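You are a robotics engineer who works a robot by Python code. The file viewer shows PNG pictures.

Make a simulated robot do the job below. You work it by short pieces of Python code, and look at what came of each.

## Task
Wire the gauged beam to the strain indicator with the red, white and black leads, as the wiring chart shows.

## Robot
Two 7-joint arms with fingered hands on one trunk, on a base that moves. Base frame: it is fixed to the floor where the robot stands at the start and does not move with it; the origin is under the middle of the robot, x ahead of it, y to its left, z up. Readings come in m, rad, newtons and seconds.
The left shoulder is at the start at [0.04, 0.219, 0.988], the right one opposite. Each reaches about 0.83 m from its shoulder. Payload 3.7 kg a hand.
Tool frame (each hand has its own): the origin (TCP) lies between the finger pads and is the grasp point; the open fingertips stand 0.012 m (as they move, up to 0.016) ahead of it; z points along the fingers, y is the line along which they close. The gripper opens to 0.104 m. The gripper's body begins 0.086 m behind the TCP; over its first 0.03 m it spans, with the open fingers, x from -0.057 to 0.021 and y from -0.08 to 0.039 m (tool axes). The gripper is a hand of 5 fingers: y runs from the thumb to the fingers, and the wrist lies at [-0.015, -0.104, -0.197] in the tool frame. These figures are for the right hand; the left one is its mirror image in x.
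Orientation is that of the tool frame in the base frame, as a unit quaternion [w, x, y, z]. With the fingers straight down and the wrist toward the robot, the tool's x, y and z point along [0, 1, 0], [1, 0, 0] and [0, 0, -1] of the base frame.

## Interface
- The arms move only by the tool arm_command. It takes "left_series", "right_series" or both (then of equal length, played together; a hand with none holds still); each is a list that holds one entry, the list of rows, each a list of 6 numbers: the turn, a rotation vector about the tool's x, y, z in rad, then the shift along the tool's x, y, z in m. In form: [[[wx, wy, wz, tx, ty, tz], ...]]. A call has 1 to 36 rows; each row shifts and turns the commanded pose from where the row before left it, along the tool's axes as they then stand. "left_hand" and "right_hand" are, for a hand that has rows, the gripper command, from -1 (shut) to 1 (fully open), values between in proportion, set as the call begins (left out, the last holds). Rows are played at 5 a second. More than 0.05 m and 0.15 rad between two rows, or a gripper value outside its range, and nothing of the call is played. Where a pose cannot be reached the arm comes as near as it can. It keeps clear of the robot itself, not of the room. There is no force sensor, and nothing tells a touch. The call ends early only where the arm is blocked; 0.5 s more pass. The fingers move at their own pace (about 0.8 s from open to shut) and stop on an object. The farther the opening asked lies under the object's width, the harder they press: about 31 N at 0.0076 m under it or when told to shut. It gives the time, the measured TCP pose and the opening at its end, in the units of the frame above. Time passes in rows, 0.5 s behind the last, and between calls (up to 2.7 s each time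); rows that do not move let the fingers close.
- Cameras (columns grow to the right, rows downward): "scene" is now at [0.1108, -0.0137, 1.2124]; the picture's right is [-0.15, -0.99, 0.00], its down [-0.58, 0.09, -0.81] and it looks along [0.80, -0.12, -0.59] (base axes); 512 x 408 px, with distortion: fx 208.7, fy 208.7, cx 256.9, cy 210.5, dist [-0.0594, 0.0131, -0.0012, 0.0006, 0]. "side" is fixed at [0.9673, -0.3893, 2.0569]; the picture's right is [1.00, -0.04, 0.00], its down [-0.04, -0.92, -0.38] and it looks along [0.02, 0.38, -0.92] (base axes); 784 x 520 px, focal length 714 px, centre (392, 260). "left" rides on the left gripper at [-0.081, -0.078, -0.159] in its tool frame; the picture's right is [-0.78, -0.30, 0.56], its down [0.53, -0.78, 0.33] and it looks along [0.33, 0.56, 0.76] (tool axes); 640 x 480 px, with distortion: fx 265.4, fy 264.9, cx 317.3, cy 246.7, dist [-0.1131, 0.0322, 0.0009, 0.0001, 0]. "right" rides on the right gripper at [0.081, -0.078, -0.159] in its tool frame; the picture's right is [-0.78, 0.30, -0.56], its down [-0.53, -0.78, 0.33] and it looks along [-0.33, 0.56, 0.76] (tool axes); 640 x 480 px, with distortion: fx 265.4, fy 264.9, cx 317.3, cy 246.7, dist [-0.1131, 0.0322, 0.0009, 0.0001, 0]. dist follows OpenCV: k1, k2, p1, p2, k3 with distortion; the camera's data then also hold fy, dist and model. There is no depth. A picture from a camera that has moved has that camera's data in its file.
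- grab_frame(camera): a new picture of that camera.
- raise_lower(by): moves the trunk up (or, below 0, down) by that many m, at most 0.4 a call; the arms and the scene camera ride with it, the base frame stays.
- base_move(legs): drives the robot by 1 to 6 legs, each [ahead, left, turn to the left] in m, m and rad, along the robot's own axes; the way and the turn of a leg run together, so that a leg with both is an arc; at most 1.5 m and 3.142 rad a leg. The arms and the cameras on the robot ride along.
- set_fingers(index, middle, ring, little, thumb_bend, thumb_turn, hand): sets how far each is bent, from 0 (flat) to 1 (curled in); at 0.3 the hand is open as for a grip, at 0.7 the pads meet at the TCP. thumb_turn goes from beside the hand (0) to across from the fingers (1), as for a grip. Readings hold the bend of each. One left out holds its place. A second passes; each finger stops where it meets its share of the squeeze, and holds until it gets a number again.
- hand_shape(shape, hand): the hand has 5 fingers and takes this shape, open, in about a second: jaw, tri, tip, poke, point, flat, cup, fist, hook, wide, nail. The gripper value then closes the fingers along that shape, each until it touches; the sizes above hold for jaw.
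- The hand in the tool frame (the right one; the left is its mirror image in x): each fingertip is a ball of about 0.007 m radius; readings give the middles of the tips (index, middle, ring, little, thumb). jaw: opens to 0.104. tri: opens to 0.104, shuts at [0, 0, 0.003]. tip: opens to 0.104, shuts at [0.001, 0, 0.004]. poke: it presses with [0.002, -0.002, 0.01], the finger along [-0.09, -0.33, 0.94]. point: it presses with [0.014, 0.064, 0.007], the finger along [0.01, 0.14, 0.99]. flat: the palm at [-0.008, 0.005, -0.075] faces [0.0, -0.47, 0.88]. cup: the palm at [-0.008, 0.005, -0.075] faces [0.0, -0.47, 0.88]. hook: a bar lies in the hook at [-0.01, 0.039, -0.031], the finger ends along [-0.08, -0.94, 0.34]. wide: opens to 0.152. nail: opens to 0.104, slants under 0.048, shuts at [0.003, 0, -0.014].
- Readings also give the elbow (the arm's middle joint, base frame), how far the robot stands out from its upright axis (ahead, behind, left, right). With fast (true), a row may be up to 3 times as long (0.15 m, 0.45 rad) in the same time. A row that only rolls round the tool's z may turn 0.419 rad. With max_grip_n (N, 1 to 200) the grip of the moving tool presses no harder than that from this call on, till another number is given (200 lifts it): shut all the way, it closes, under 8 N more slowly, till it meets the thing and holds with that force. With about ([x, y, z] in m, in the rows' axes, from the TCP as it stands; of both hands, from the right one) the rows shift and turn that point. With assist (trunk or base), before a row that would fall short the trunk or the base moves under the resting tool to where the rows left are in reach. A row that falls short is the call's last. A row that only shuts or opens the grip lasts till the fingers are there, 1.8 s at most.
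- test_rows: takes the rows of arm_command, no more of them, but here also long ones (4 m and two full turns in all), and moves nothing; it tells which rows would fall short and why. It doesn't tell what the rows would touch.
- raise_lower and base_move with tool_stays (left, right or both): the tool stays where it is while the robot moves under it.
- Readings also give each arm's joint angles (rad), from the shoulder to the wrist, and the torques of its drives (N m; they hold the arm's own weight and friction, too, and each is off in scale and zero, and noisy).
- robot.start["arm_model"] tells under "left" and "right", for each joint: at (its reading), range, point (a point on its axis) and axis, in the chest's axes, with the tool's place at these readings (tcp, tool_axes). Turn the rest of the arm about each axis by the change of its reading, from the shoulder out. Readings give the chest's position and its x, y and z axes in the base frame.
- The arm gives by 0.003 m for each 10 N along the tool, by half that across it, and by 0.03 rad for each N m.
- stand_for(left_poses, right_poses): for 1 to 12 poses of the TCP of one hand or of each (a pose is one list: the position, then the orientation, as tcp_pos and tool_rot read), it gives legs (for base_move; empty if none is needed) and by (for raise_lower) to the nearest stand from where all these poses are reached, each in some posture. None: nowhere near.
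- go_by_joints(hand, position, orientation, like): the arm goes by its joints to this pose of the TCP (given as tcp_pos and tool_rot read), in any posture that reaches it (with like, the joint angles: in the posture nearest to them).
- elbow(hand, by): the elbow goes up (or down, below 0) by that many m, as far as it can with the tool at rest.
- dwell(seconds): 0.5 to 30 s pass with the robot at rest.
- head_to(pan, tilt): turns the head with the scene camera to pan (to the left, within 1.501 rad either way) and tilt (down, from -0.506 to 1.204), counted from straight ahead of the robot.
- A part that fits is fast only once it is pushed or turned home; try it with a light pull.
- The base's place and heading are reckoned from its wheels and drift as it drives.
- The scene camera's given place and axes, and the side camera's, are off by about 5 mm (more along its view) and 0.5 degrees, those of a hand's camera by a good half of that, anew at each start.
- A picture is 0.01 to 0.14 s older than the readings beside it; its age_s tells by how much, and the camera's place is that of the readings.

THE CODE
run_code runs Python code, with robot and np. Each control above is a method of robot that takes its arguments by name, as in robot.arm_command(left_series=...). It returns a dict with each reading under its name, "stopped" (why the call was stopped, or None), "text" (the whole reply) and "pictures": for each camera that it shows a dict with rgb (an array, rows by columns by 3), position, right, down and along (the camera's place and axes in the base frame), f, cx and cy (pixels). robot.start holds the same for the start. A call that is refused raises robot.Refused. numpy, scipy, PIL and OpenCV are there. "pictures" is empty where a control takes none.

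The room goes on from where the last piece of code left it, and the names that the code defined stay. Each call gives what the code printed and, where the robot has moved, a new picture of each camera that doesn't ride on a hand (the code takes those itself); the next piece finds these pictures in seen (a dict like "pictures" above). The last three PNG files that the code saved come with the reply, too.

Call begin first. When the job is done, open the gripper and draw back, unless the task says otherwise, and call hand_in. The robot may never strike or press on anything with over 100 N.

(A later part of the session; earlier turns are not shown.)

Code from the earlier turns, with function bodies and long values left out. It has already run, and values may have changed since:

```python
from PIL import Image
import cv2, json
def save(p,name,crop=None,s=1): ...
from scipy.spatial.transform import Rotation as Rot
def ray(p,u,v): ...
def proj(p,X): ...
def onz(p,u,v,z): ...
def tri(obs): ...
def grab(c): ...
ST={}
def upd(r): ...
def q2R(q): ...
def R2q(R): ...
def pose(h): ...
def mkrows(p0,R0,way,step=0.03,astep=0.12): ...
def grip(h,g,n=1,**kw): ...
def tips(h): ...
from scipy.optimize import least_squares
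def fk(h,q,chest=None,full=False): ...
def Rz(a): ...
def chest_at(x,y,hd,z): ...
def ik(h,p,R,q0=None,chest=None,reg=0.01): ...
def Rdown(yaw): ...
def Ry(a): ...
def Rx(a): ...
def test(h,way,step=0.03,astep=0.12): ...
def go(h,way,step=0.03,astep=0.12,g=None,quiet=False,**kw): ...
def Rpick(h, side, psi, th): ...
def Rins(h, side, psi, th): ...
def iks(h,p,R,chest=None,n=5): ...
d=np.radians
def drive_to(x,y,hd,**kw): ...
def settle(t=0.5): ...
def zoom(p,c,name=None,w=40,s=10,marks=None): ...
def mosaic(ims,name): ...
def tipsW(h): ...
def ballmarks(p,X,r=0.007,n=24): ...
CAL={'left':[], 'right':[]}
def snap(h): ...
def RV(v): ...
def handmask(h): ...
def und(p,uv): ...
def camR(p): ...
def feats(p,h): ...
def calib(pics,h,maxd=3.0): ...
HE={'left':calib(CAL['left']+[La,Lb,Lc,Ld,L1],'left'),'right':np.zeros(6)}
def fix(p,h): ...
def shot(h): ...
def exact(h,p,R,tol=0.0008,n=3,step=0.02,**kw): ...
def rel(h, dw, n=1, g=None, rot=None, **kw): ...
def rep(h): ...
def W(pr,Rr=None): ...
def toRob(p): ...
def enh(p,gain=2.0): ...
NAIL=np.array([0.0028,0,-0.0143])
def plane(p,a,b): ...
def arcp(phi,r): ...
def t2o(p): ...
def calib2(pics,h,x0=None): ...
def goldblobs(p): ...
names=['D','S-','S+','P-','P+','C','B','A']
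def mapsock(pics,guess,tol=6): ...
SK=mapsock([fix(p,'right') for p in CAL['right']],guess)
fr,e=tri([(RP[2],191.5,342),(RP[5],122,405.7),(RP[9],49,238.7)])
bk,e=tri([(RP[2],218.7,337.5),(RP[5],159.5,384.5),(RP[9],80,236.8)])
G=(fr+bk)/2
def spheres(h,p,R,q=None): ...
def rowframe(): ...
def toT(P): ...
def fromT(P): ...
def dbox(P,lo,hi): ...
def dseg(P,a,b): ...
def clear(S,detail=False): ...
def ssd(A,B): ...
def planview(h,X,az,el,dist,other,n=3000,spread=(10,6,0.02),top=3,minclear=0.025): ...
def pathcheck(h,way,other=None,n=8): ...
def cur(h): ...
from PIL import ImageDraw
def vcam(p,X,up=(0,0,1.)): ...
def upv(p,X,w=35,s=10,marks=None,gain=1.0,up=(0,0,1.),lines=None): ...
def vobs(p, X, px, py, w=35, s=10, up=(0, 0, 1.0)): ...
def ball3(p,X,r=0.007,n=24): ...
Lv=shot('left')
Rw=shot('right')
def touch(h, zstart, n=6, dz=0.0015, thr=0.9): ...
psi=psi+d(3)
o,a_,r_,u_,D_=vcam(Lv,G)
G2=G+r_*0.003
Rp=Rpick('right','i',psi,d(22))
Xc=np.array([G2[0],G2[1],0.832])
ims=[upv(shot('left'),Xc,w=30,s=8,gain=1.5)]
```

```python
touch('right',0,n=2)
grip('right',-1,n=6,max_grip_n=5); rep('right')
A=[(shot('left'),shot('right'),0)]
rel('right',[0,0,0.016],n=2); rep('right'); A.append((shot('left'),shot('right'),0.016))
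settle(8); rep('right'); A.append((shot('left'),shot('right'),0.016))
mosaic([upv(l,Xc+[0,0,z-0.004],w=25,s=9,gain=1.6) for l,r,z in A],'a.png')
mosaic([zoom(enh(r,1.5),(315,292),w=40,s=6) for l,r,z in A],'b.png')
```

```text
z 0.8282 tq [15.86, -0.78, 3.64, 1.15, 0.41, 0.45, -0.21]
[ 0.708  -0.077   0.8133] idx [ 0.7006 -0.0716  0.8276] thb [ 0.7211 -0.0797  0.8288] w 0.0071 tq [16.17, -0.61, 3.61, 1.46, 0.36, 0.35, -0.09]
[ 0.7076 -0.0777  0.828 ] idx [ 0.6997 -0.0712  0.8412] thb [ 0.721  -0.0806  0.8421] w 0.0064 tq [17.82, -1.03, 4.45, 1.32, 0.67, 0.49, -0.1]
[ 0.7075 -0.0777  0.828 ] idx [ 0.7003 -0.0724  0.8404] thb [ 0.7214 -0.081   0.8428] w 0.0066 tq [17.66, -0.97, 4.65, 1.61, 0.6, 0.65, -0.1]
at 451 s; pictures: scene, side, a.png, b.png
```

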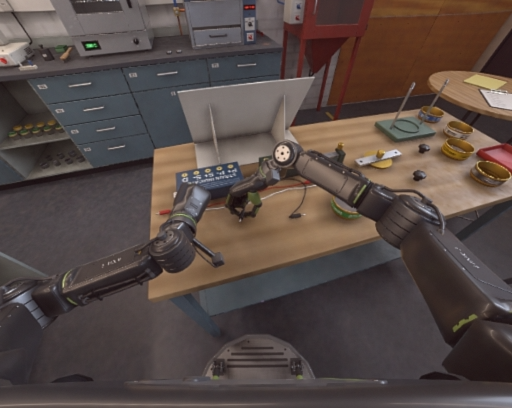

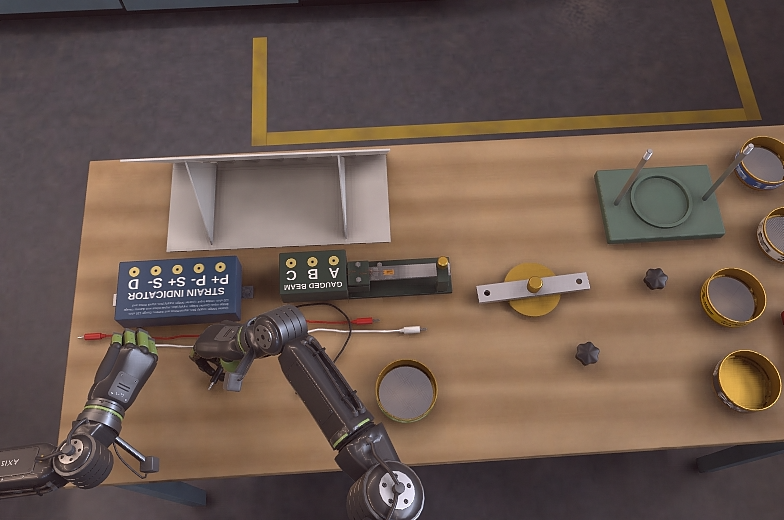

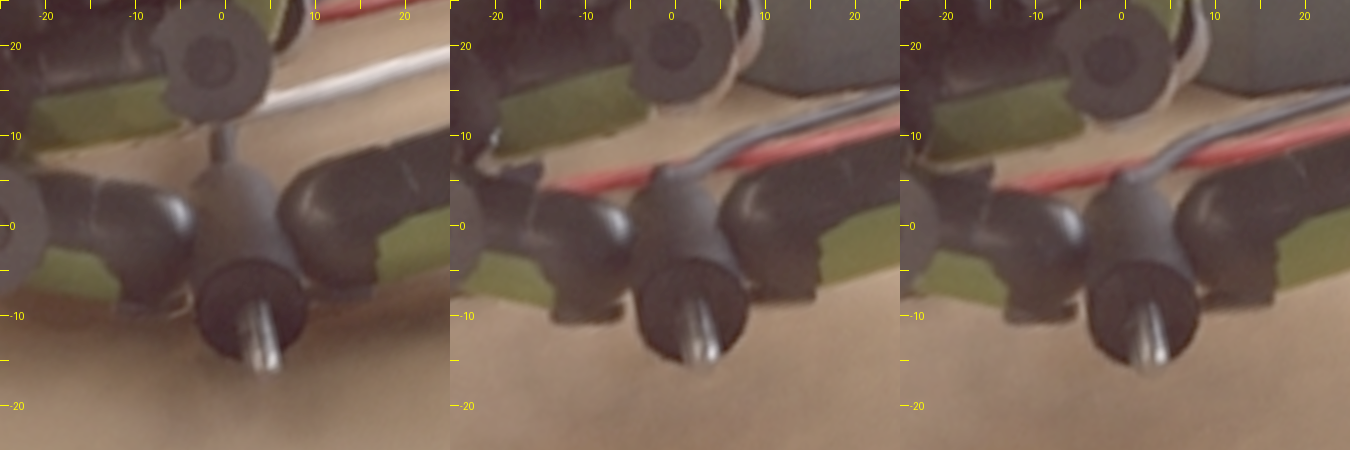

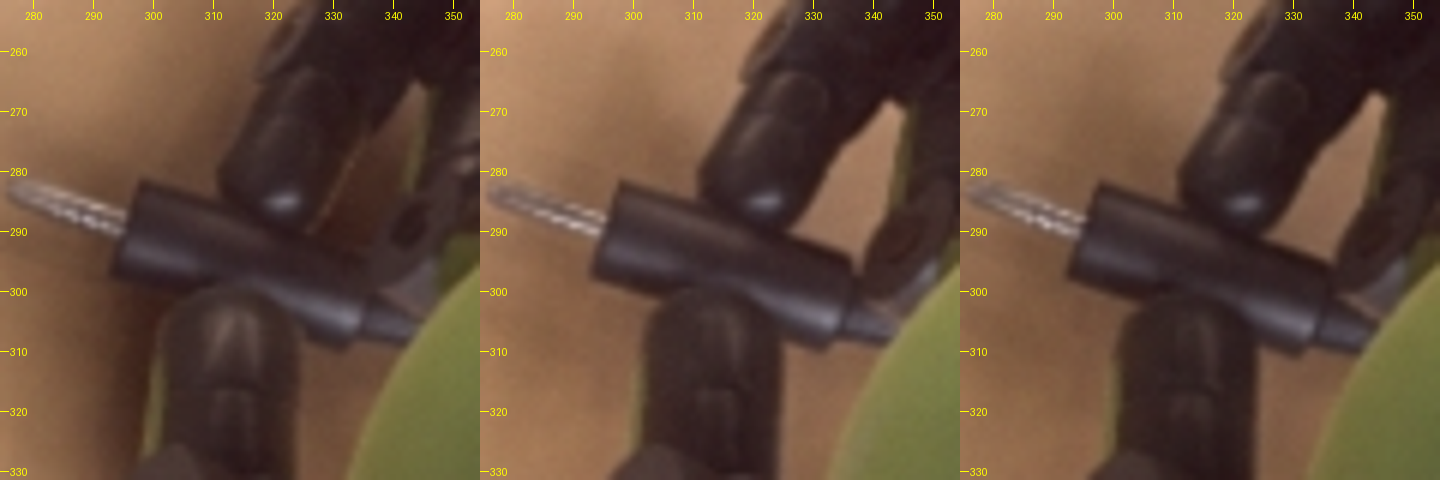

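```python
pl,Rl_=pose('left')
go('left',[(pl+[-0.04,-0.02,0.1],Rl_),([0.40,-0.03,1.08],Rl_)])
pr,Rr=pose('right'); zg=0.8133
Rq=Rpick('right','i',d(192),d(22))
P1=np.array([0.53,-0.135,0.8282])-Rq@NAIL
way=[(np.array([0.64,-0.11,zg+0.025]),Rpick('right','i',d(215),d(22))),(P1+[0,0,0.02],Rq)]
pathcheck('right',way,cur('left'))
go('right',way,step=0.012,astep=0.06); rep('right')
Rw=shot('right'); save(Rw,'r.png',s=1.5)
```

```text
left at [ 0.3983 -0.0301  1.0799] err [-0.0017 -0.0001 -0.0001] 0.0 q [0.798, 1.581, -0.595, 2.428, 0.545, -0.983, 0.469] elbow [0.1466, -0.4001, 1.1256]
path right clear {'table': (-0.005, 1), 'ind': (0.043, 9), 'beam': (0.092, 10), 'sieve': (0.096, 17)} other 0.034 ikerr 0.0001 qend [ 1.01  0.01 -1.38  1.71  0.53 -1.24  1.34]
right at [ 0.5267 -0.137   0.8372] err [-0.0006 -0.0014  0.0033] 0.005 q [1.047, 0.014, -1.424, 1.712, 0.553, -1.215, 1.382] elbow [0.9191, -0.2815, 0.9694]
[ 0.5267 -0.137   0.8372] idx [ 0.5265 -0.128   0.8495] thb [ 0.5327 -0.1499  0.852 ] w 0.0065 tq [12.8, -3.17, 4.32, 1.69, -0.51, 0.68, -0.02]
at 458 s; pictures: scene, side, r.png
```

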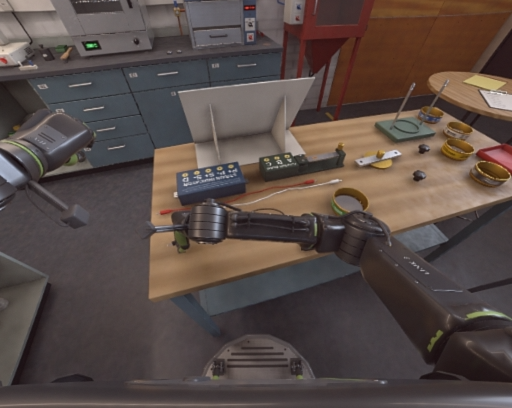

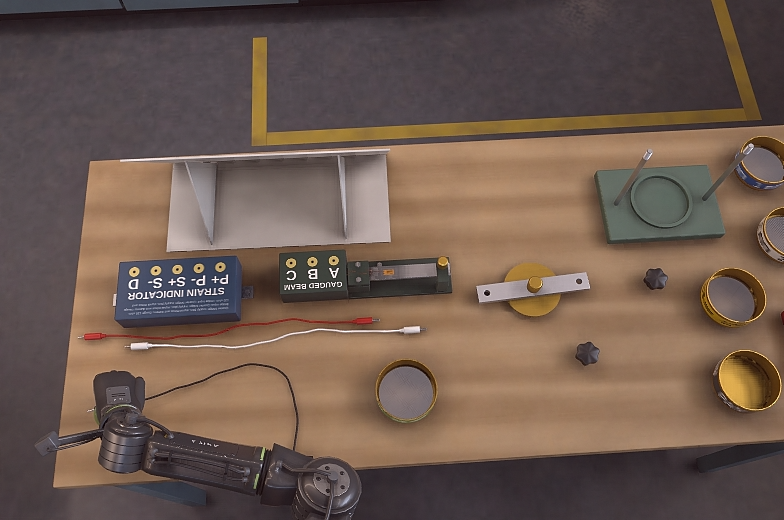

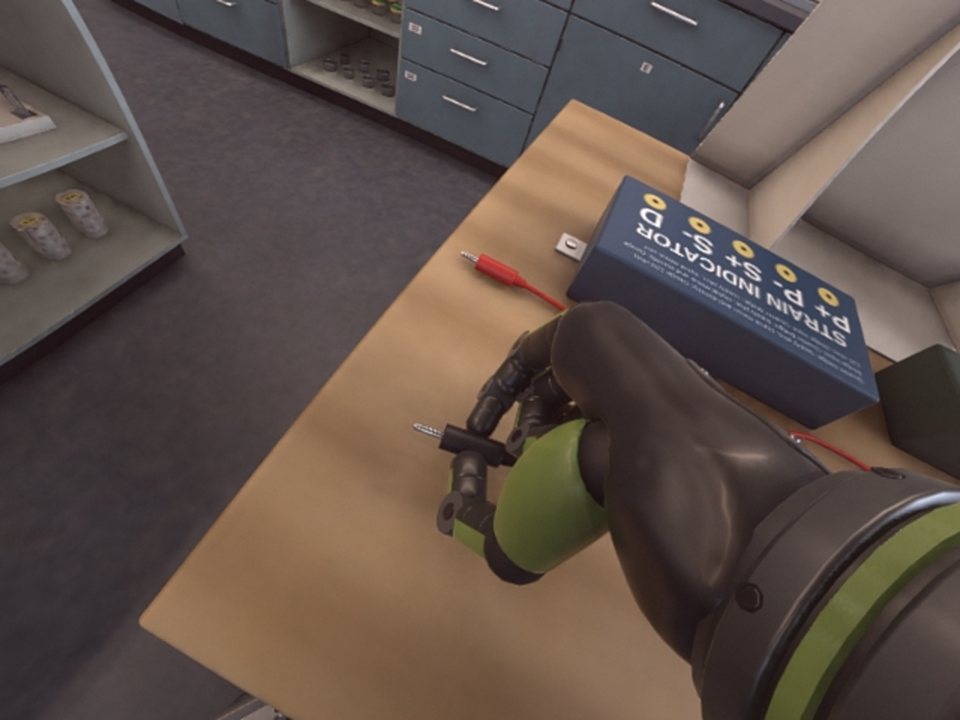

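```python
upd(robot.elbow(hand='right',by=0.15)); print(ST['right_elbow'],ST['right_grip_width'])
H=grab('scene'); save(H,'a.png',(130,150,400,320),4)
save(shot('left'),'l.png',s=1.5)
```

```text
[0.9115, -0.2405, 1.1165] 0.0065
at 460 s; pictures: scene, side, a.png, l.png
```

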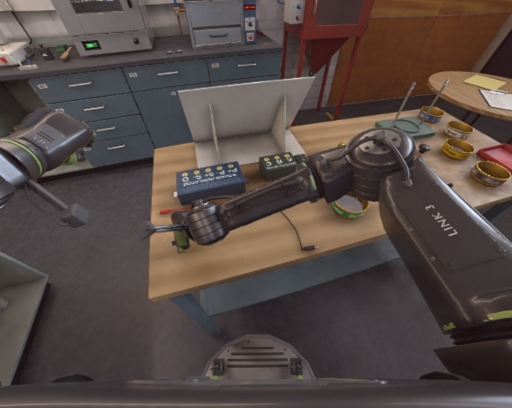

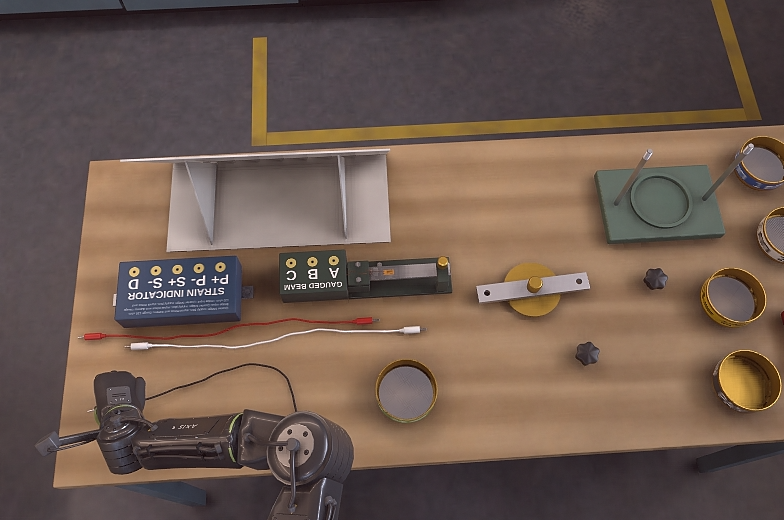

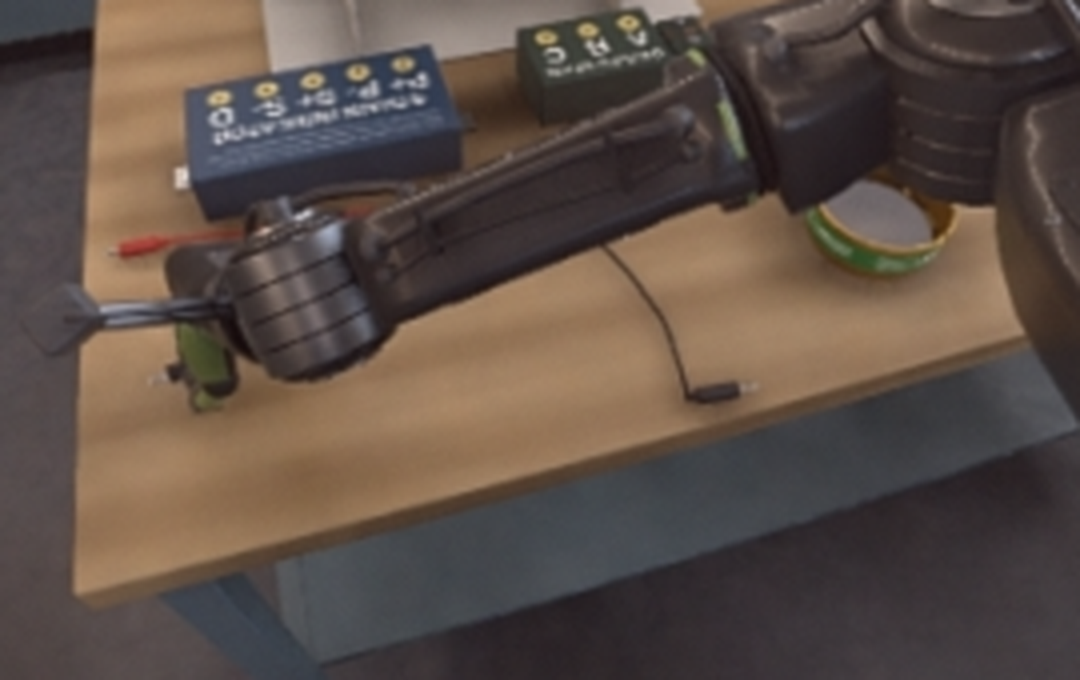

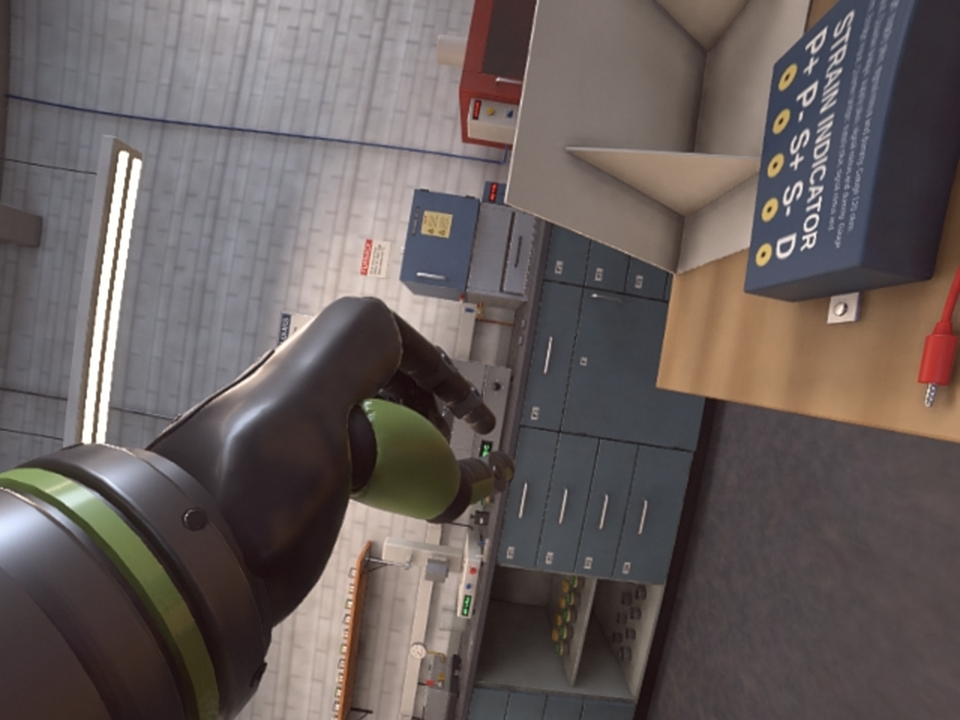

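```python
Rq=Rpick('right','i',d(225),d(22))
P1=np.array([0.55,-0.10,0.8282])-Rq@NAIL
way=[(P1+[0,0,0.015],Rq)]
pathcheck('right',way,cur('left'))
go('right',way,step=0.01,astep=0.05); rep('right')
H=grab('scene'); save(H,'a.png',(130,150,400,320),4)
```

```text
path right clear {'table': (-0.005, 0), 'ind': (0.057, 9), 'sieve': (0.19, 18), 'beam': (0.199, 12)} other 0.041 ikerr 0.0003 qend [ 1.53  0.02 -1.91  1.37  1.72 -0.5   0.42]
right at [ 0.5476 -0.1013  0.829 ] err [-0.0004  0.0007  0.0001] 0.007 q [1.546, 0.017, -1.925, 1.367, 1.751, -0.49, 0.412] elbow [0.9332, -0.2418, 1.1086]
[ 0.5476 -0.1013  0.829 ] idx [ 0.5426 -0.0938  0.8413] thb [ 0.5595 -0.1089  0.8439] w 0.0065 tq [16.56, -1.02, 5.12, -1.2, 0.02, 1.24, -0.03]
at 463 s; pictures: scene, side, a.png
```

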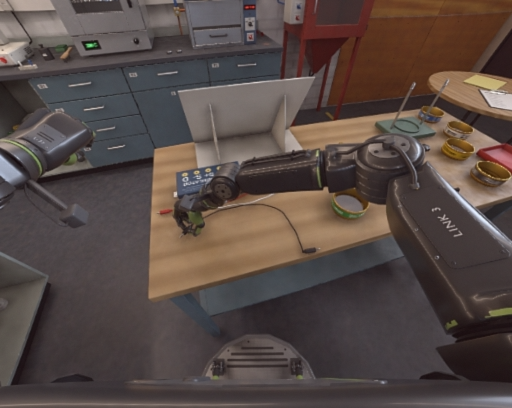

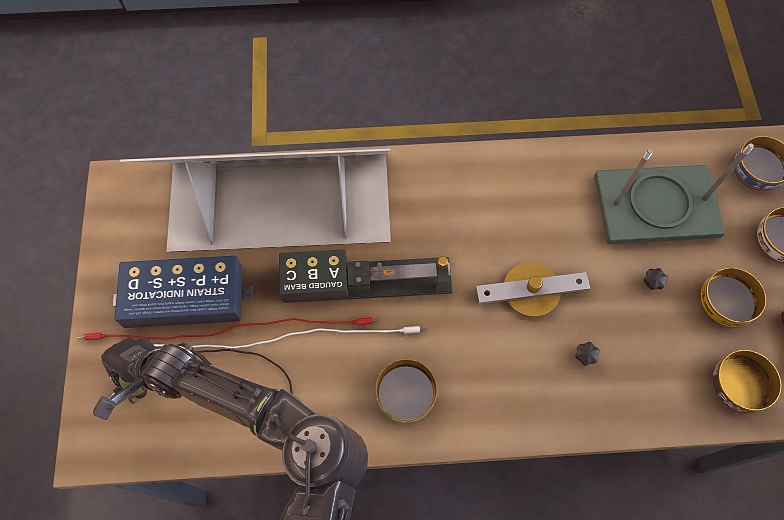

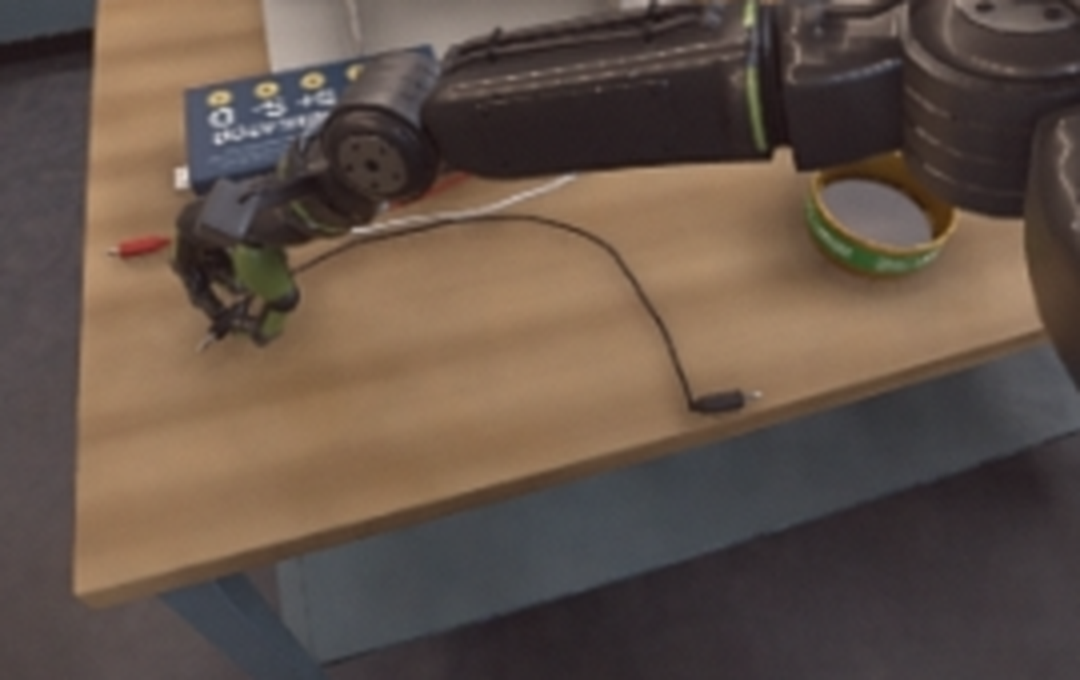

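```python
rel('right',[0,0,-0.012],n=3); rep('right')
touch('right',0,n=2)
grip('right',-0.5,n=4); rep('right')
rel('right',[0,0,0.05],n=5)
H=grab('scene'); save(H,'a.png',(130,150,400,320),4)
```

```text
[ 0.5473 -0.1006  0.8179] idx [ 0.5423 -0.0931  0.8302] thb [ 0.5592 -0.1082  0.8328] w 0.0065 tq [16.35, -0.77, 4.63, -0.23, -0.03, 1.29, 0.0]
  z 0.8294 tq [16.25, -0.6, 4.94, -0.84, 0.07, 1.27, -0.12]
  z 0.8286 tq [15.93, -1.16, 4.45, -0.68, 0.06, 1.19, -0.12]
[ 0.5479 -0.1004  0.815 ] idx [ 0.536  -0.0832  0.8288] thb [ 0.565  -0.1119  0.8295] w 0.0262 tq [16.63, -0.81, 4.9, -0.51, 0.09, 1.07, -0.08]
at 468 s; pictures: scene, side, a.png
```

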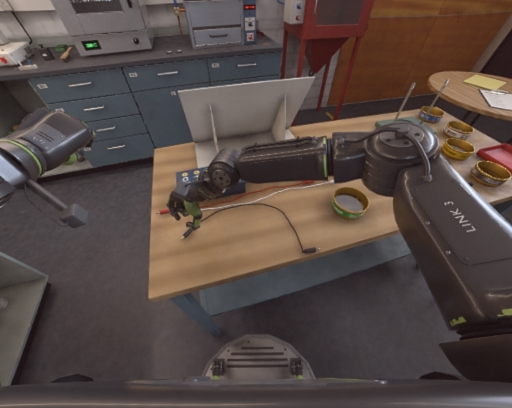

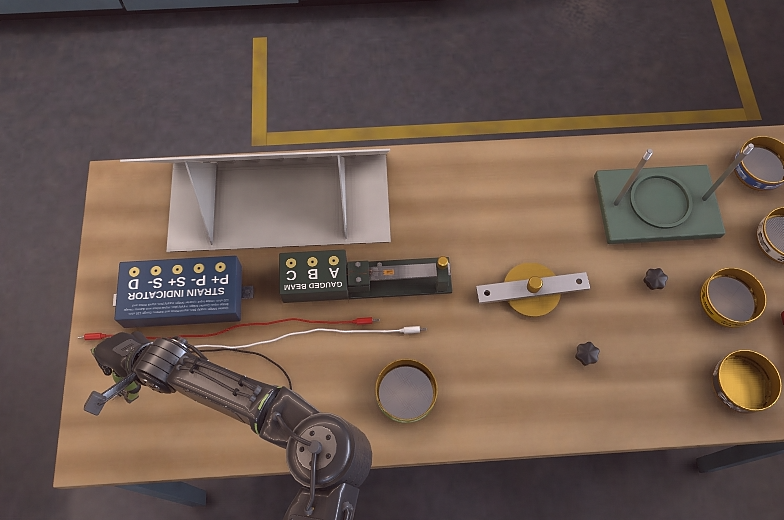

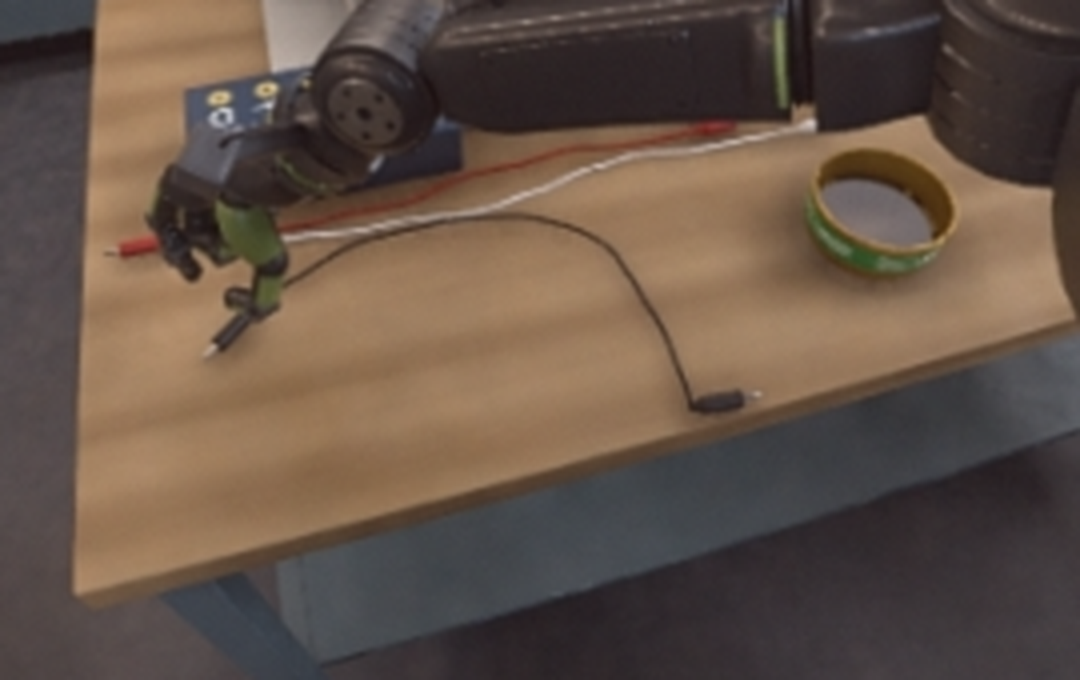

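```python
RING={'right':list(CAL['right']),'left':[]}
def viewset(h,X,specs,other):
    out=[]
    for az,el,dist in specs:
        V=planview(h,X,az,el,dist,other,n=1200,top=1,minclear=0.045,spread=(12,8,0.02))
        if V: out.append(V[0])
    return out
def safe_go(h,p,R,other=None,lift=0.0,**kw):
    p0,R0=pose(h); way=[(p,R)]
    if lift: way=[(p0+[0,0,lift],R0),(p+[0,0,lift],R),(p,R)]
    pathcheck(h,way,other,n=6); return way
Rr=Rpick('right','i',d(184),d(15))
way=[(np.array([0.62,-0.06,0.97]),Rpick('right','i',d(205),d(20))),(np.array([0.85,0.0,0.98]),Rr)]
pathcheck('right',way,cur('left')); go('right',way)
Xm=(SK['B']+SK['C'])/2
VR=viewset('right',Xm,[(-20,35,0.22),(-50,25,0.2),(-90,30,0.22),(-60,65,0.24),(-110,55,0.25)],cur('left'))
```

```text
path right clear {'table': (0.043, 0), 'ind': (0.066, 6), 'beam': (0.215, 11), 'sieve': (0.219, 18)} other 0.097 ikerr 0.0 qend [ 1.98  0.59 -2.04  1.57  1.65 -0.7   0.84]
right at [ 0.849  -0.0014  0.9807] err [-0.001  -0.0014  0.0007] 0.003 q [1.988, 0.592, -2.044, 1.583, 1.639, -0.693, 0.853] elbow [1.0899, -0.3375, 1.2275]
9.9 (-21, 51, 0.224, 351, 68) [ 0.8217 -0.0132  0.9633] [ 1.37  0.46 -1.52  0.78  2.65 -1.38  0.94] {'beam': (0.051, 3), 'sieve': (0.068, 9), 'table': (0.075, 9), 'knob': (0.099, 12)} 0.381
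4.4 (-57, 23, 0.189, 162, 339) [0.8665 0.1582 0.965 ] [ 1.47  0.22 -2.32  0.42  1.06  1.05  0.65] {'sieve': (0.054, 13), 'knob': (0.062, 12), 'beam': (0.066, 8), 'brace': (0.079, 1)} 0.427
2.1 (-90, 34, 0.19, 108, 265) [0.944  0.1322 0.9543] [ 1.5   0.58 -1.81  1.43 -0.18 -0.76  1.54] {'beam': (0.056, 1), 'brace': (0.078, 0), 'sieve': (0.106, 12), 'table': (0.108, 1)} 0.371
1.9 (-61, 63, 0.252, 194, 193) [0.9658 0.118  0.9378] [ 1.66  0.25 -1.8   0.54  1.89 -0.96 -0.31] {'beam': (0.051, 0), 'brace': (0.067, 2), 'chart': (0.08, 9), 'knob': (0.1, 6)} 0.409
1.2 (-115, 52, 0.225, 215, 257) [0.8702 0.1464 0.9518] [ 1.78  0.08 -2.08  0.8   1.59 -0.75 -0.18] {'chart': (0.062, 9), 'beam': (0.07, 0), 'brace': (0.086, 6), 'table': (0.116, 0)} 0.298
at 471 s; pictures: scene, side
```

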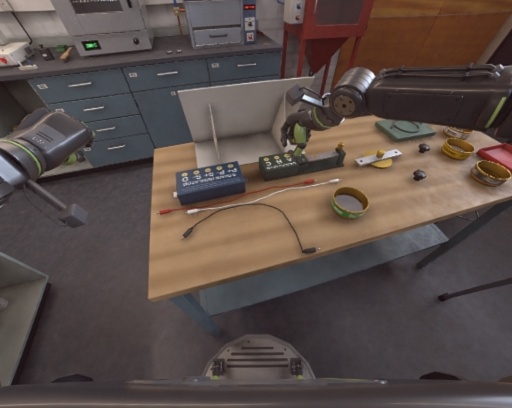

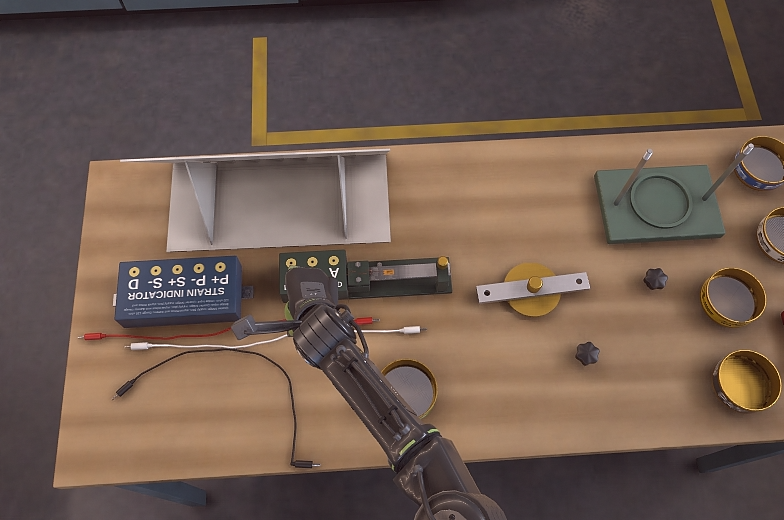

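```python
def pathmin(h,way,other=None,n=6):
    p0,R0=pose(h); q=np.array(ST[h+'_joint angles']); wc=9; wo=9; we=0
    for p1,R1 in way:
        rv=Rot.from_matrix(R0.T@R1).as_rotvec()
        for t in np.linspace(0,1,n+1)[1:]:
            p=p0+(np.array(p1)-p0)*t;R=R0@RV(rv*t); q,e=ik(h,p,R,q); S=spheres(h,p,R,q); wc=min(wc,clear(S)); we=max(we,e)
            if other is not None: wo=min(wo,ssd(S,other))
        p0,R0=np.array(p1),R1
    return wc,wo,we
def oth(h): return cur('left' if h=='right' else 'right')
def cgo(h,way,mc=0.03,**kw):
    wc,wo,we=pathmin(h,way,oth(h))
    if wc<mc or wo<0.02 or we>0.03: print('SKIP',h,round(wc,3),round(wo,3),round(we,3)); return False
    go(h,way,**kw); return True
for i in (4,3,2):
    if cgo('right',[VR[i]],quiet=True): settle(); RING['right'].append(snap('right')); print(ST['right_elbow'],clear(cur('right'),True))
for p,R in [(np.array([0.93,0.03,0.97]),RV([0,0,0.6])@Rr),(np.array([0.9,0.06,0.95]),RV([0,-0.3,0])@Rr),(np.array([1.02,0.0,1.03]),Rr)]:
    if cgo('right',[(p,R)],quiet=True): settle(); RING['right'].append(snap('right'))
Rr2=Rpick('left','i',d(4),d(15)); c=np.array([0.62,0.02,0.96])
vl=[(c+[-0.1,0,0.03],Rr2),(c+[-0.05,0.03,0],RV([0,0,-0.5])@Rr2),(c+[0.02,0.03,0],RV([0,0,0.4])@Rr2),(c+[-0.05,0.04,0],RV([0,-0.45,0])@Rr2),(c+[-0.05,0.04,0],RV([0,0.35,0])@Rr2),(c+[0.0,0.05,-0.02],RV([0.55,0,0])@Rr2),(c+[0.0,0.03,0.0],RV([-0.3,0,0])@Rr2),(c+[0.12,0.06,-0.01],Rr2),(c+[0.15,0.07,-0.01],RV([0.5,0,0])@Rr2),(c+[0.10,0.03,0],RV([0,0,-0.45])@Rr2)]
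for p,R in vl:
    if cgo('left',[(p,R)],quiet=True): settle(); RING['left'].append(snap('left'))
print(len(RING['right']),len(RING['left']),ST['left_joint angles'])
```

```text
[0.9537, -0.2514, 1.1811] {'chart': (0.061, 9), 'beam': (0.071, 0), 'brace': (0.086, 6), 'table': (0.117, 0)}
[1.005, -0.2634, 1.1448] {'beam': (0.05, 0), 'brace': (0.067, 2), 'chart': (0.081, 9), 'knob': (0.098, 6)}
[1.0915, -0.3202, 1.0895] {'beam': (0.057, 1), 'brace': (0.078, 0), 'sieve': (0.107, 12), 'table': (0.109, 1)}
16 10 [1.248, 0.429, -0.967, 1.471, 0.969, -1.33, 0.75]
at 513 s; pictures: scene, side
```

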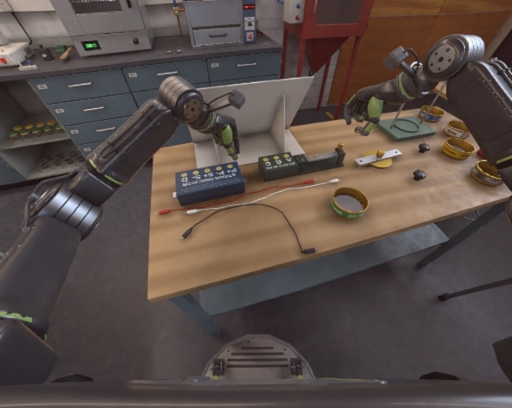

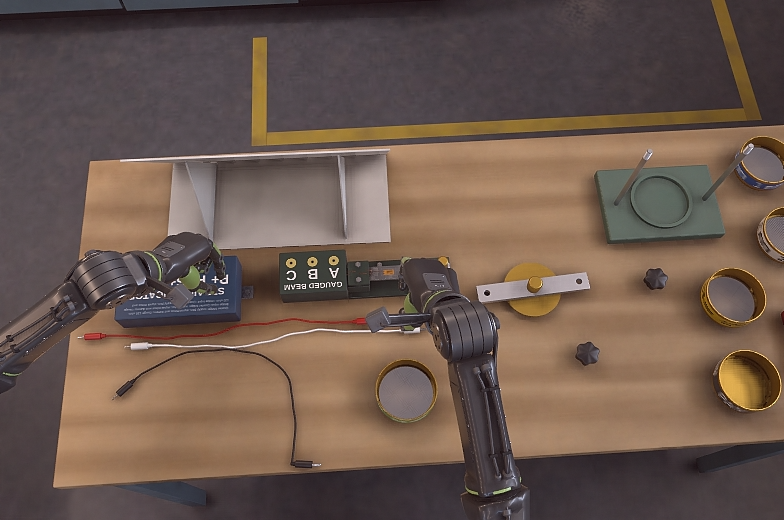

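```python
def ringcenter(p,X,tol=0.006):
    # rectify the socket plane round X, find the ring as a circle, return its centre in pixels
    n=160;s=0.0002; g=(np.arange(n)-n/2+0.5)*s; GX,GY=np.meshgrid(g,g)
    P=np.c_[X[0]+GX.ravel(),X[1]+GY.ravel(),np.full(n*n,X[2])]
    o=np.array(p['position']); v=X-o
    if v@np.array(p['along'])<0.6*np.linalg.norm(v) or -v[2]/np.linalg.norm(v)<0.25: return None
    uv=proj(p,P).reshape(n,n,2).astype(np.float32)
    if uv[...,0].min()<2 or uv[...,0].max()>637 or uv[...,1].min()<2 or uv[...,1].max()>477: return None
    im=cv2.remap(np.asarray(p['rgb']).astype(np.float32),uv[...,0],uv[...,1],cv2.INTER_CUBIC)
    y=im[...,0]+im[...,1]-1.2*im[...,2]; lo,hi=np.percentile(y,35),np.percentile(y,88)
    if hi-lo<60: return None
    m=(y>(lo+hi)/2).astype(np.uint8); cs,_=cv2.findContours(m,cv2.RETR_EXTERNAL,cv2.CHAIN_APPROX_NONE)
    c=max(cs,key=cv2.contourArea)[:,0].astype(float)
    if len(c)<50: return None
    A_=np.c_[2*c,np.ones(len(c))]; sol=np.linalg.lstsq(A_,(c**2).sum(1),rcond=None)[0]; r=np.sqrt(sol[2]+sol[0]**2+sol[1]**2)
    e=np.linalg.norm(c-sol[:2],axis=1)-r
    if e.std()>1.6 or not 0.0078<r*s<0.0102: return None
    Y=np.array([X[0]+(sol[0]-n/2+0.5)*s,X[1]+(sol[1]-n/2+0.5)*s,X[2]])
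    return proj(p,Y),r*s,Y
def ringBA():
    pics=[(h,p) for h in ('right','left') for p in RING[h]]; OB=[]
    for k,(h,p) in enumerate(pics):
        pf=fix(p,h)
        for j,n in enumerate(names):
            r=ringcenter(pf,SK[n])
            if r is not None: OB.append((k,j,r[0]))
    C=[camR(p) for h,p in pics]; N=len(pics)
    def socks(x):
        a=np.array([np.cos(x[15]),np.sin(x[15]),0]); b=np.array([np.cos(x[19]),np.sin(x[19]),0])
        return np.array([x[12:15]+a*x[20]*i for i in range(5)]+[x[16:19]+b*x[20]*i for i in range(3)])
    def res(x,split=False):
        S=socks(x); out=[]
        for k,(h,p) in enumerate(pics):
            he=x[:6] if h=='right' else x[6:12]; e=x[21+6*k:27+6*k]; ob=[(j,uv) for kk,j,uv in OB if kk==k]
            if not ob: continue
            q=dict(p); q['position']=np.array(p['position'])+C[k]@he[:3]+e[:3]; q['right'],q['down'],q['along']=(RV(e[3:])@C[k]@RV(he[3:])).T
            out.append((np.atleast_2d(proj(q,S[[j for j,_ in ob]]))-np.array([uv for _,uv in ob])).ravel())
        out=np.concatenate(out)
        if split: return out
        return np.r_[out/0.2,(x[21:].reshape(-1,6)/np.array([.0005]*3+[.001]*3)).ravel(),x[:3]/0.003,x[3:6]/0.005,x[6:9]/0.003,x[9:12]/0.005]
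    x=np.r_[HE['right'],HE['left'],SK['D'],0.09,SK['C'],0.09,0.038,np.zeros(6*N)]
    s=least_squares(res,x,x_scale=0.001); x=s.x; sd=np.sqrt(np.diag(np.linalg.inv(s.jac.T@s.jac)))
    print(len(OB),'rms',res(x,True).std(),'pose rms',x[21:].reshape(-1,6).std(0)*1000)
    print('right',x[:6],sd[:6]);print('left',x[6:12],sd[6:12]);print(socks(x),x[20],sd[12:21])
    return x[:6],x[6:12],dict(zip(names,socks(x)))
print(HE)
hr,hl,sk=ringBA()
```

```text
{'left': array([-0.0008,  0.0002, -0.0038, -0.0025, -0.0031, -0.0009]), 'right': array([ 0.0036, -0.0016,  0.0033,  0.0036,  0.    , -0.0008])}
136 rms 0.058741111230652836 pose rms [0.4941 0.4752 0.3179 0.4915 0.4997 0.4642]
right [ 0.0024 -0.0023  0.0033  0.0015  0.0008 -0.0009] [0.0005 0.0006 0.0004 0.0013 0.0013 0.0011]
left [-0.0013  0.0001 -0.003  -0.0036 -0.0033 -0.0006] [0.0006 0.0006 0.0005 0.0016 0.0014 0.001 ]
[[0.5473 0.0992 0.869 ]
 [0.5853 0.1026 0.869 ]
 [0.6232 0.1059 0.869 ]
 [0.6612 0.1092 0.869 ]
 [0.6991 0.1126 0.869 ]
 [0.8248 0.1235 0.8693]
 [0.8627 0.1269 0.8693]
 [0.9007 0.1303 0.8693]] 0.03809501190027266 [0.0005 0.0004 0.0004 0.0013 0.0004 0.0004 0.0004 0.0016 0.0001]
at 513 s; pictures: none, as the robot has not moved
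```

```python
HE['right'],HE['left'],SK=hr,hl,sk; ZB=0.869; ZT=0.8205; ZP=0.826
NAILS={'right':np.array([0.0028,0,-0.0143]),'left':np.array([-0.0028,0,-0.0143])}
upd(robot.hand_shape(shape='nail',hand='left')); grip('left',-0.5,max_grip_n=5); print(tips('left')[[0,4]])
H=grab('scene'); X=onz(H,309,251,ZP); print(X)
Rp=Rpick('left','i',d(5),d(22))
way=[(X+[-0.10,0.04,0.11],Rp),(X+[-0.05,0.0,0.05],Rp)]
pathcheck('left',way+[(X-Rp@NAILS['left']+[0,0,0.004],Rp)],oth('left'))
```

```text
[[-0.0027  0.0205 -0.0139]
 [-0.0017 -0.0221 -0.0144]]
[ 0.8634 -0.23    0.826 ]
path left clear {'table': (-0.017, 0), 'sieve': (0.124, 2), 'ind': (0.185, 19), 'beam': (0.242, 2)} other 0.132 ikerr 0.0001 qend [ 0.97 -0.01 -1.57  1.92  0.24 -1.8   2.1 ]
at 516 s; pictures: scene, side
```

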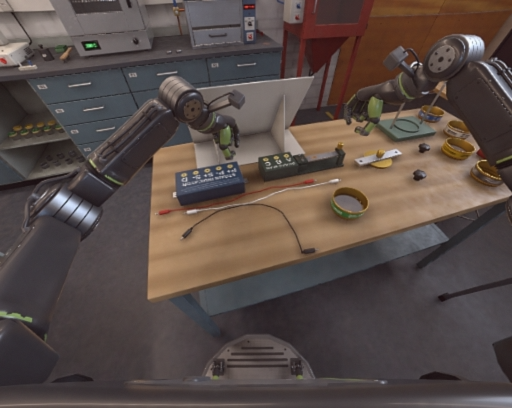

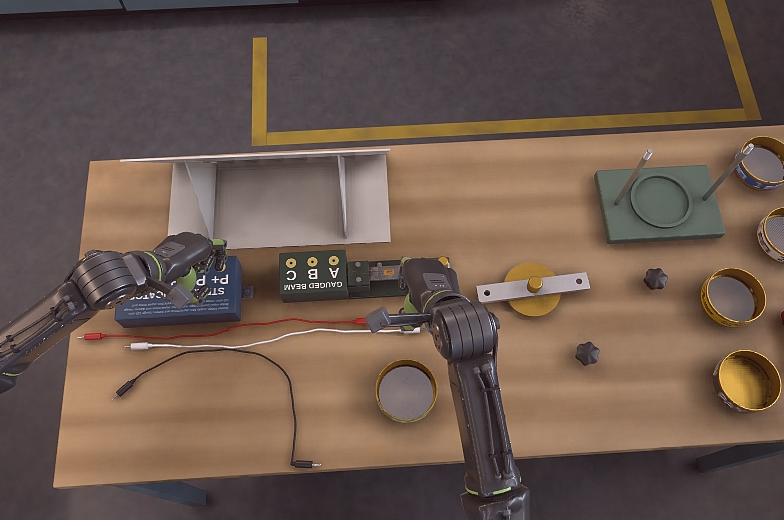

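```python
HS=np.array([[0.003,0.018,-0.014,.008],[0.003,-0.018,-0.014,.008],[0.004,0.036,-0.022,.009],[0.006,0.045,-0.048,.010],[0.008,0.03,-0.08,.016],[-0.011,0.015,-0.04,.012],[-0.028,0.018,-0.045,.013],[-0.045,0.015,-0.05,.012],
 [0.002,-0.042,-0.019,.010],[0,-0.045,-0.06,.018],[-0.017,0.005,-0.09,.04],[-0.017,-0.03,-0.115,.04],[-0.015,-0.06,-0.145,.045],[-0.015,-0.104,-0.197,.055],[0.086,-0.086,-0.170,.032],[0.04,-0.08,-0.165,.018]])
def topv(p,X,w=35,s=10,marks=None,gain=1.3):
    n=int(2*w*s); g=(np.arange(n)+0.5-n/2)/s/1000; GX,GY=np.meshgrid(g,-g)
    P=np.c_[X[0]+GX.ravel(),X[1]+GY.ravel(),np.full(n*n,X[2])]; uv=proj(p,P).reshape(n,n,2).astype(np.float32)
    im=cv2.remap(np.asarray(p['rgb']).astype(np.uint8),uv[...,0],uv[...,1],cv2.INTER_CUBIC); im=Image.fromarray((255*(im/255.)**(1/gain)).astype(np.uint8)); dr=ImageDraw.Draw(im)
    for k in range(-int(w)//5*5,int(w)+1,5):
        c=n/2+k*s; dr.line([(c,0),(c,8)],fill=(255,255,0)); dr.line([(0,n-c),(8,n-c)],fill=(255,255,0))
        if k%10==0: dr.text((c-6,10),str(k),fill=(255,255,0)); dr.text((10,n-c-5),str(k),fill=(255,255,0))
    if marks is not None:
        for M in np.atleast_2d(marks):
            M=onz(p,*proj(p,M),X[2]); x=n/2+(M[0]-X[0])*1000*s;y=n/2-(M[1]-X[1])*1000*s; dr.ellipse([x-2,y-2,x+2,y+2],fill=(0,255,255))
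    return im
def tp(X,px,py,w=35,s=10): return np.array([X[0]+(px-w*s)/s/1000,X[1]-(py-w*s)/s/1000,X[2]])
go('left',way); settle(); La_=shot('left')
go('left',[(X+[-0.03,0.045,0.04],Rp)]); settle(); Lb_=shot('left')
mosaic([topv(p,X) for p in (La_,Lb_)],'a.png'); save(Lb_,'l.png',s=1.5)
```

```text
left at [ 0.8114 -0.2318  0.8772] err [-0.002  -0.0018  0.0012] 0.006 q [1.26, 0.115, -1.604, 2.197, 0.545, -1.868, 2.307] elbow [0.4894, -0.1731, 1.026]
left at [ 0.8343 -0.1824  0.8661] err [0.0009 0.0026 0.0001] 0.004 q [1.276, 0.127, -1.597, 2.025, 0.536, -1.716, 2.211] elbow [0.4896, -0.1719, 1.031]
at 521 s; pictures: scene, side, a.png, l.png
```

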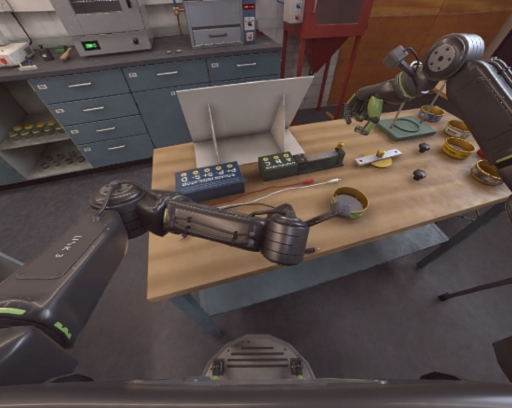

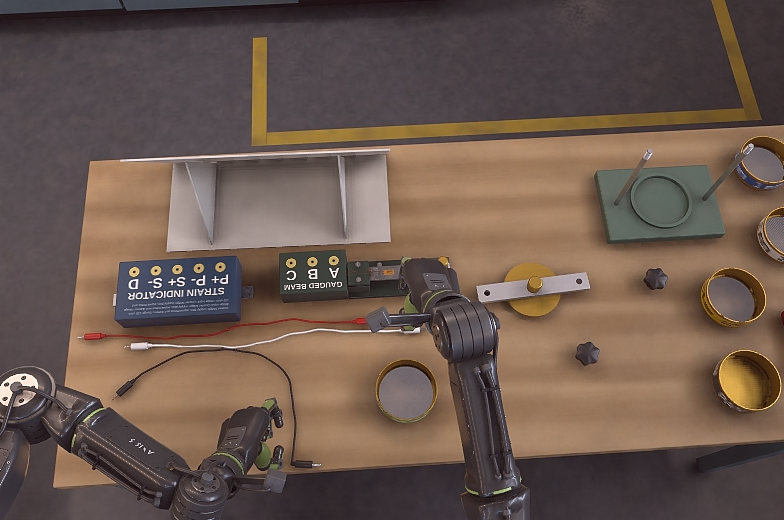

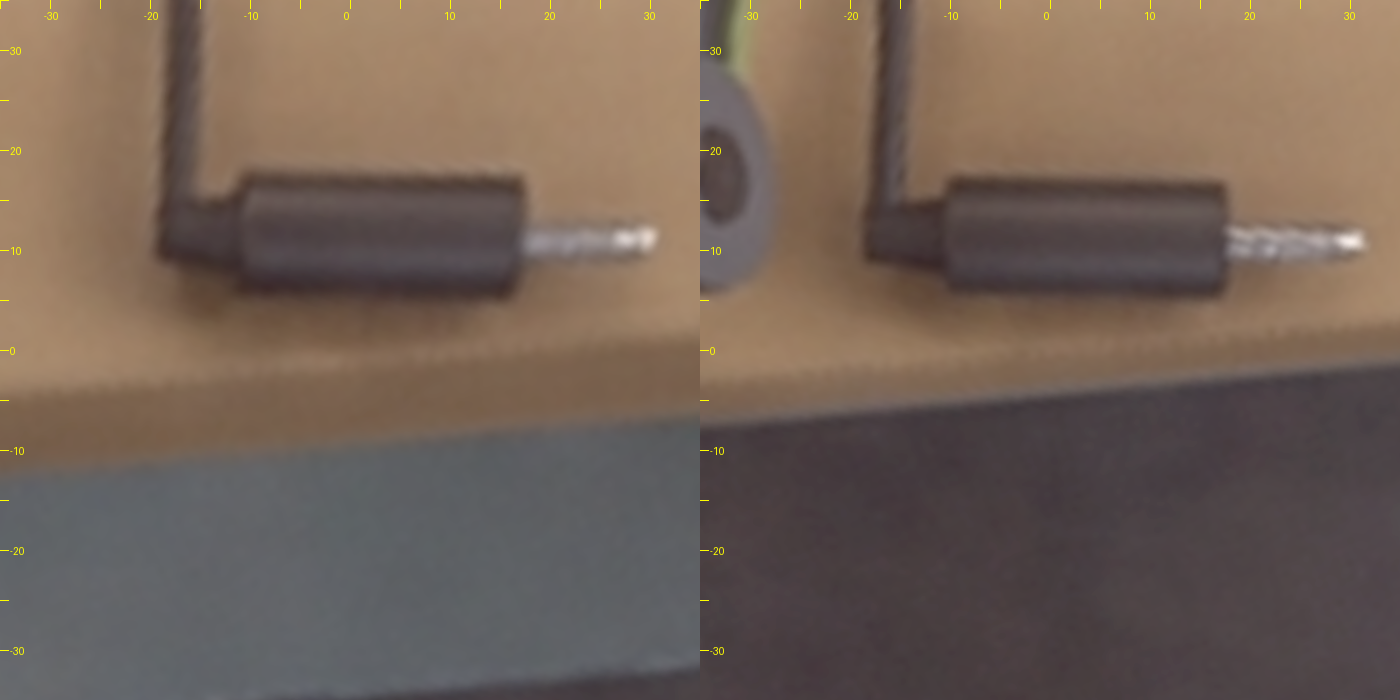

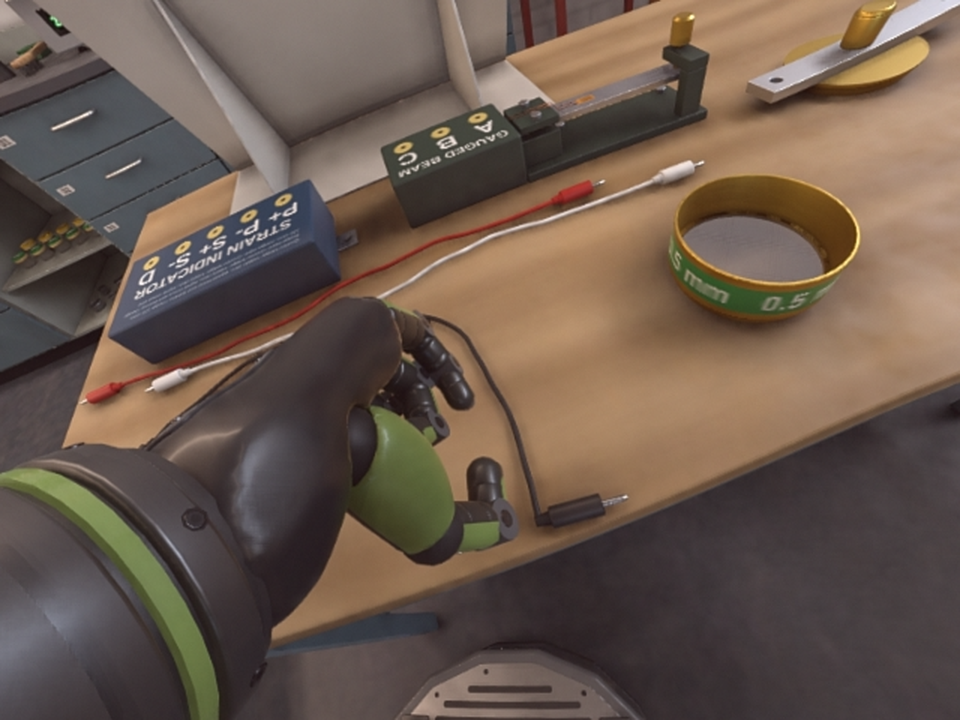

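```python
fr=tp(X,524,238); bk=tp(X,244,236); an=(fr-bk)/np.linalg.norm(fr-bk); psi=np.arctan2(an[1],an[0]); G=fr-0.016*an; print(G,np.degrees(psi))
TH=d(22); Rp=Rpick('left','i',psi,TH); NL=NAILS['left']
grip('left',-0.62); print(ST['left_grip_width'],tips('left')[[0,4]])
go('left',[(np.r_[G[:2],0.856]-Rp@NL,Rp)],quiet=True)
exact('left',np.r_[G[:2],0.846]-Rp@NL,Rp)
Lw=shot('left'); T=tipsW('left')
mosaic([topv(Lw,G,marks=np.array([fr,bk,G,np.r_[T[0,:2],ZP],np.r_[T[4,:2],ZP]])),upv(Lw,G+[0,0,0.01],marks=np.vstack([ball3(Lw,T[0],0.0063),ball3(Lw,T[4])]))],'a.png')
```

```text
[ 0.8648 -0.2187  0.826 ] -0.40924860803495017
0.0207 [[-0.0024  0.0169 -0.0142]
 [-0.0027 -0.018  -0.0145]]
left exact [ 0.8699 -0.2192  0.8325] err [ 0.0023 -0.0005  0.0008] ang [-0.002 -0.    -0.003] 3
at 525 s; pictures: scene, side, a.png
```

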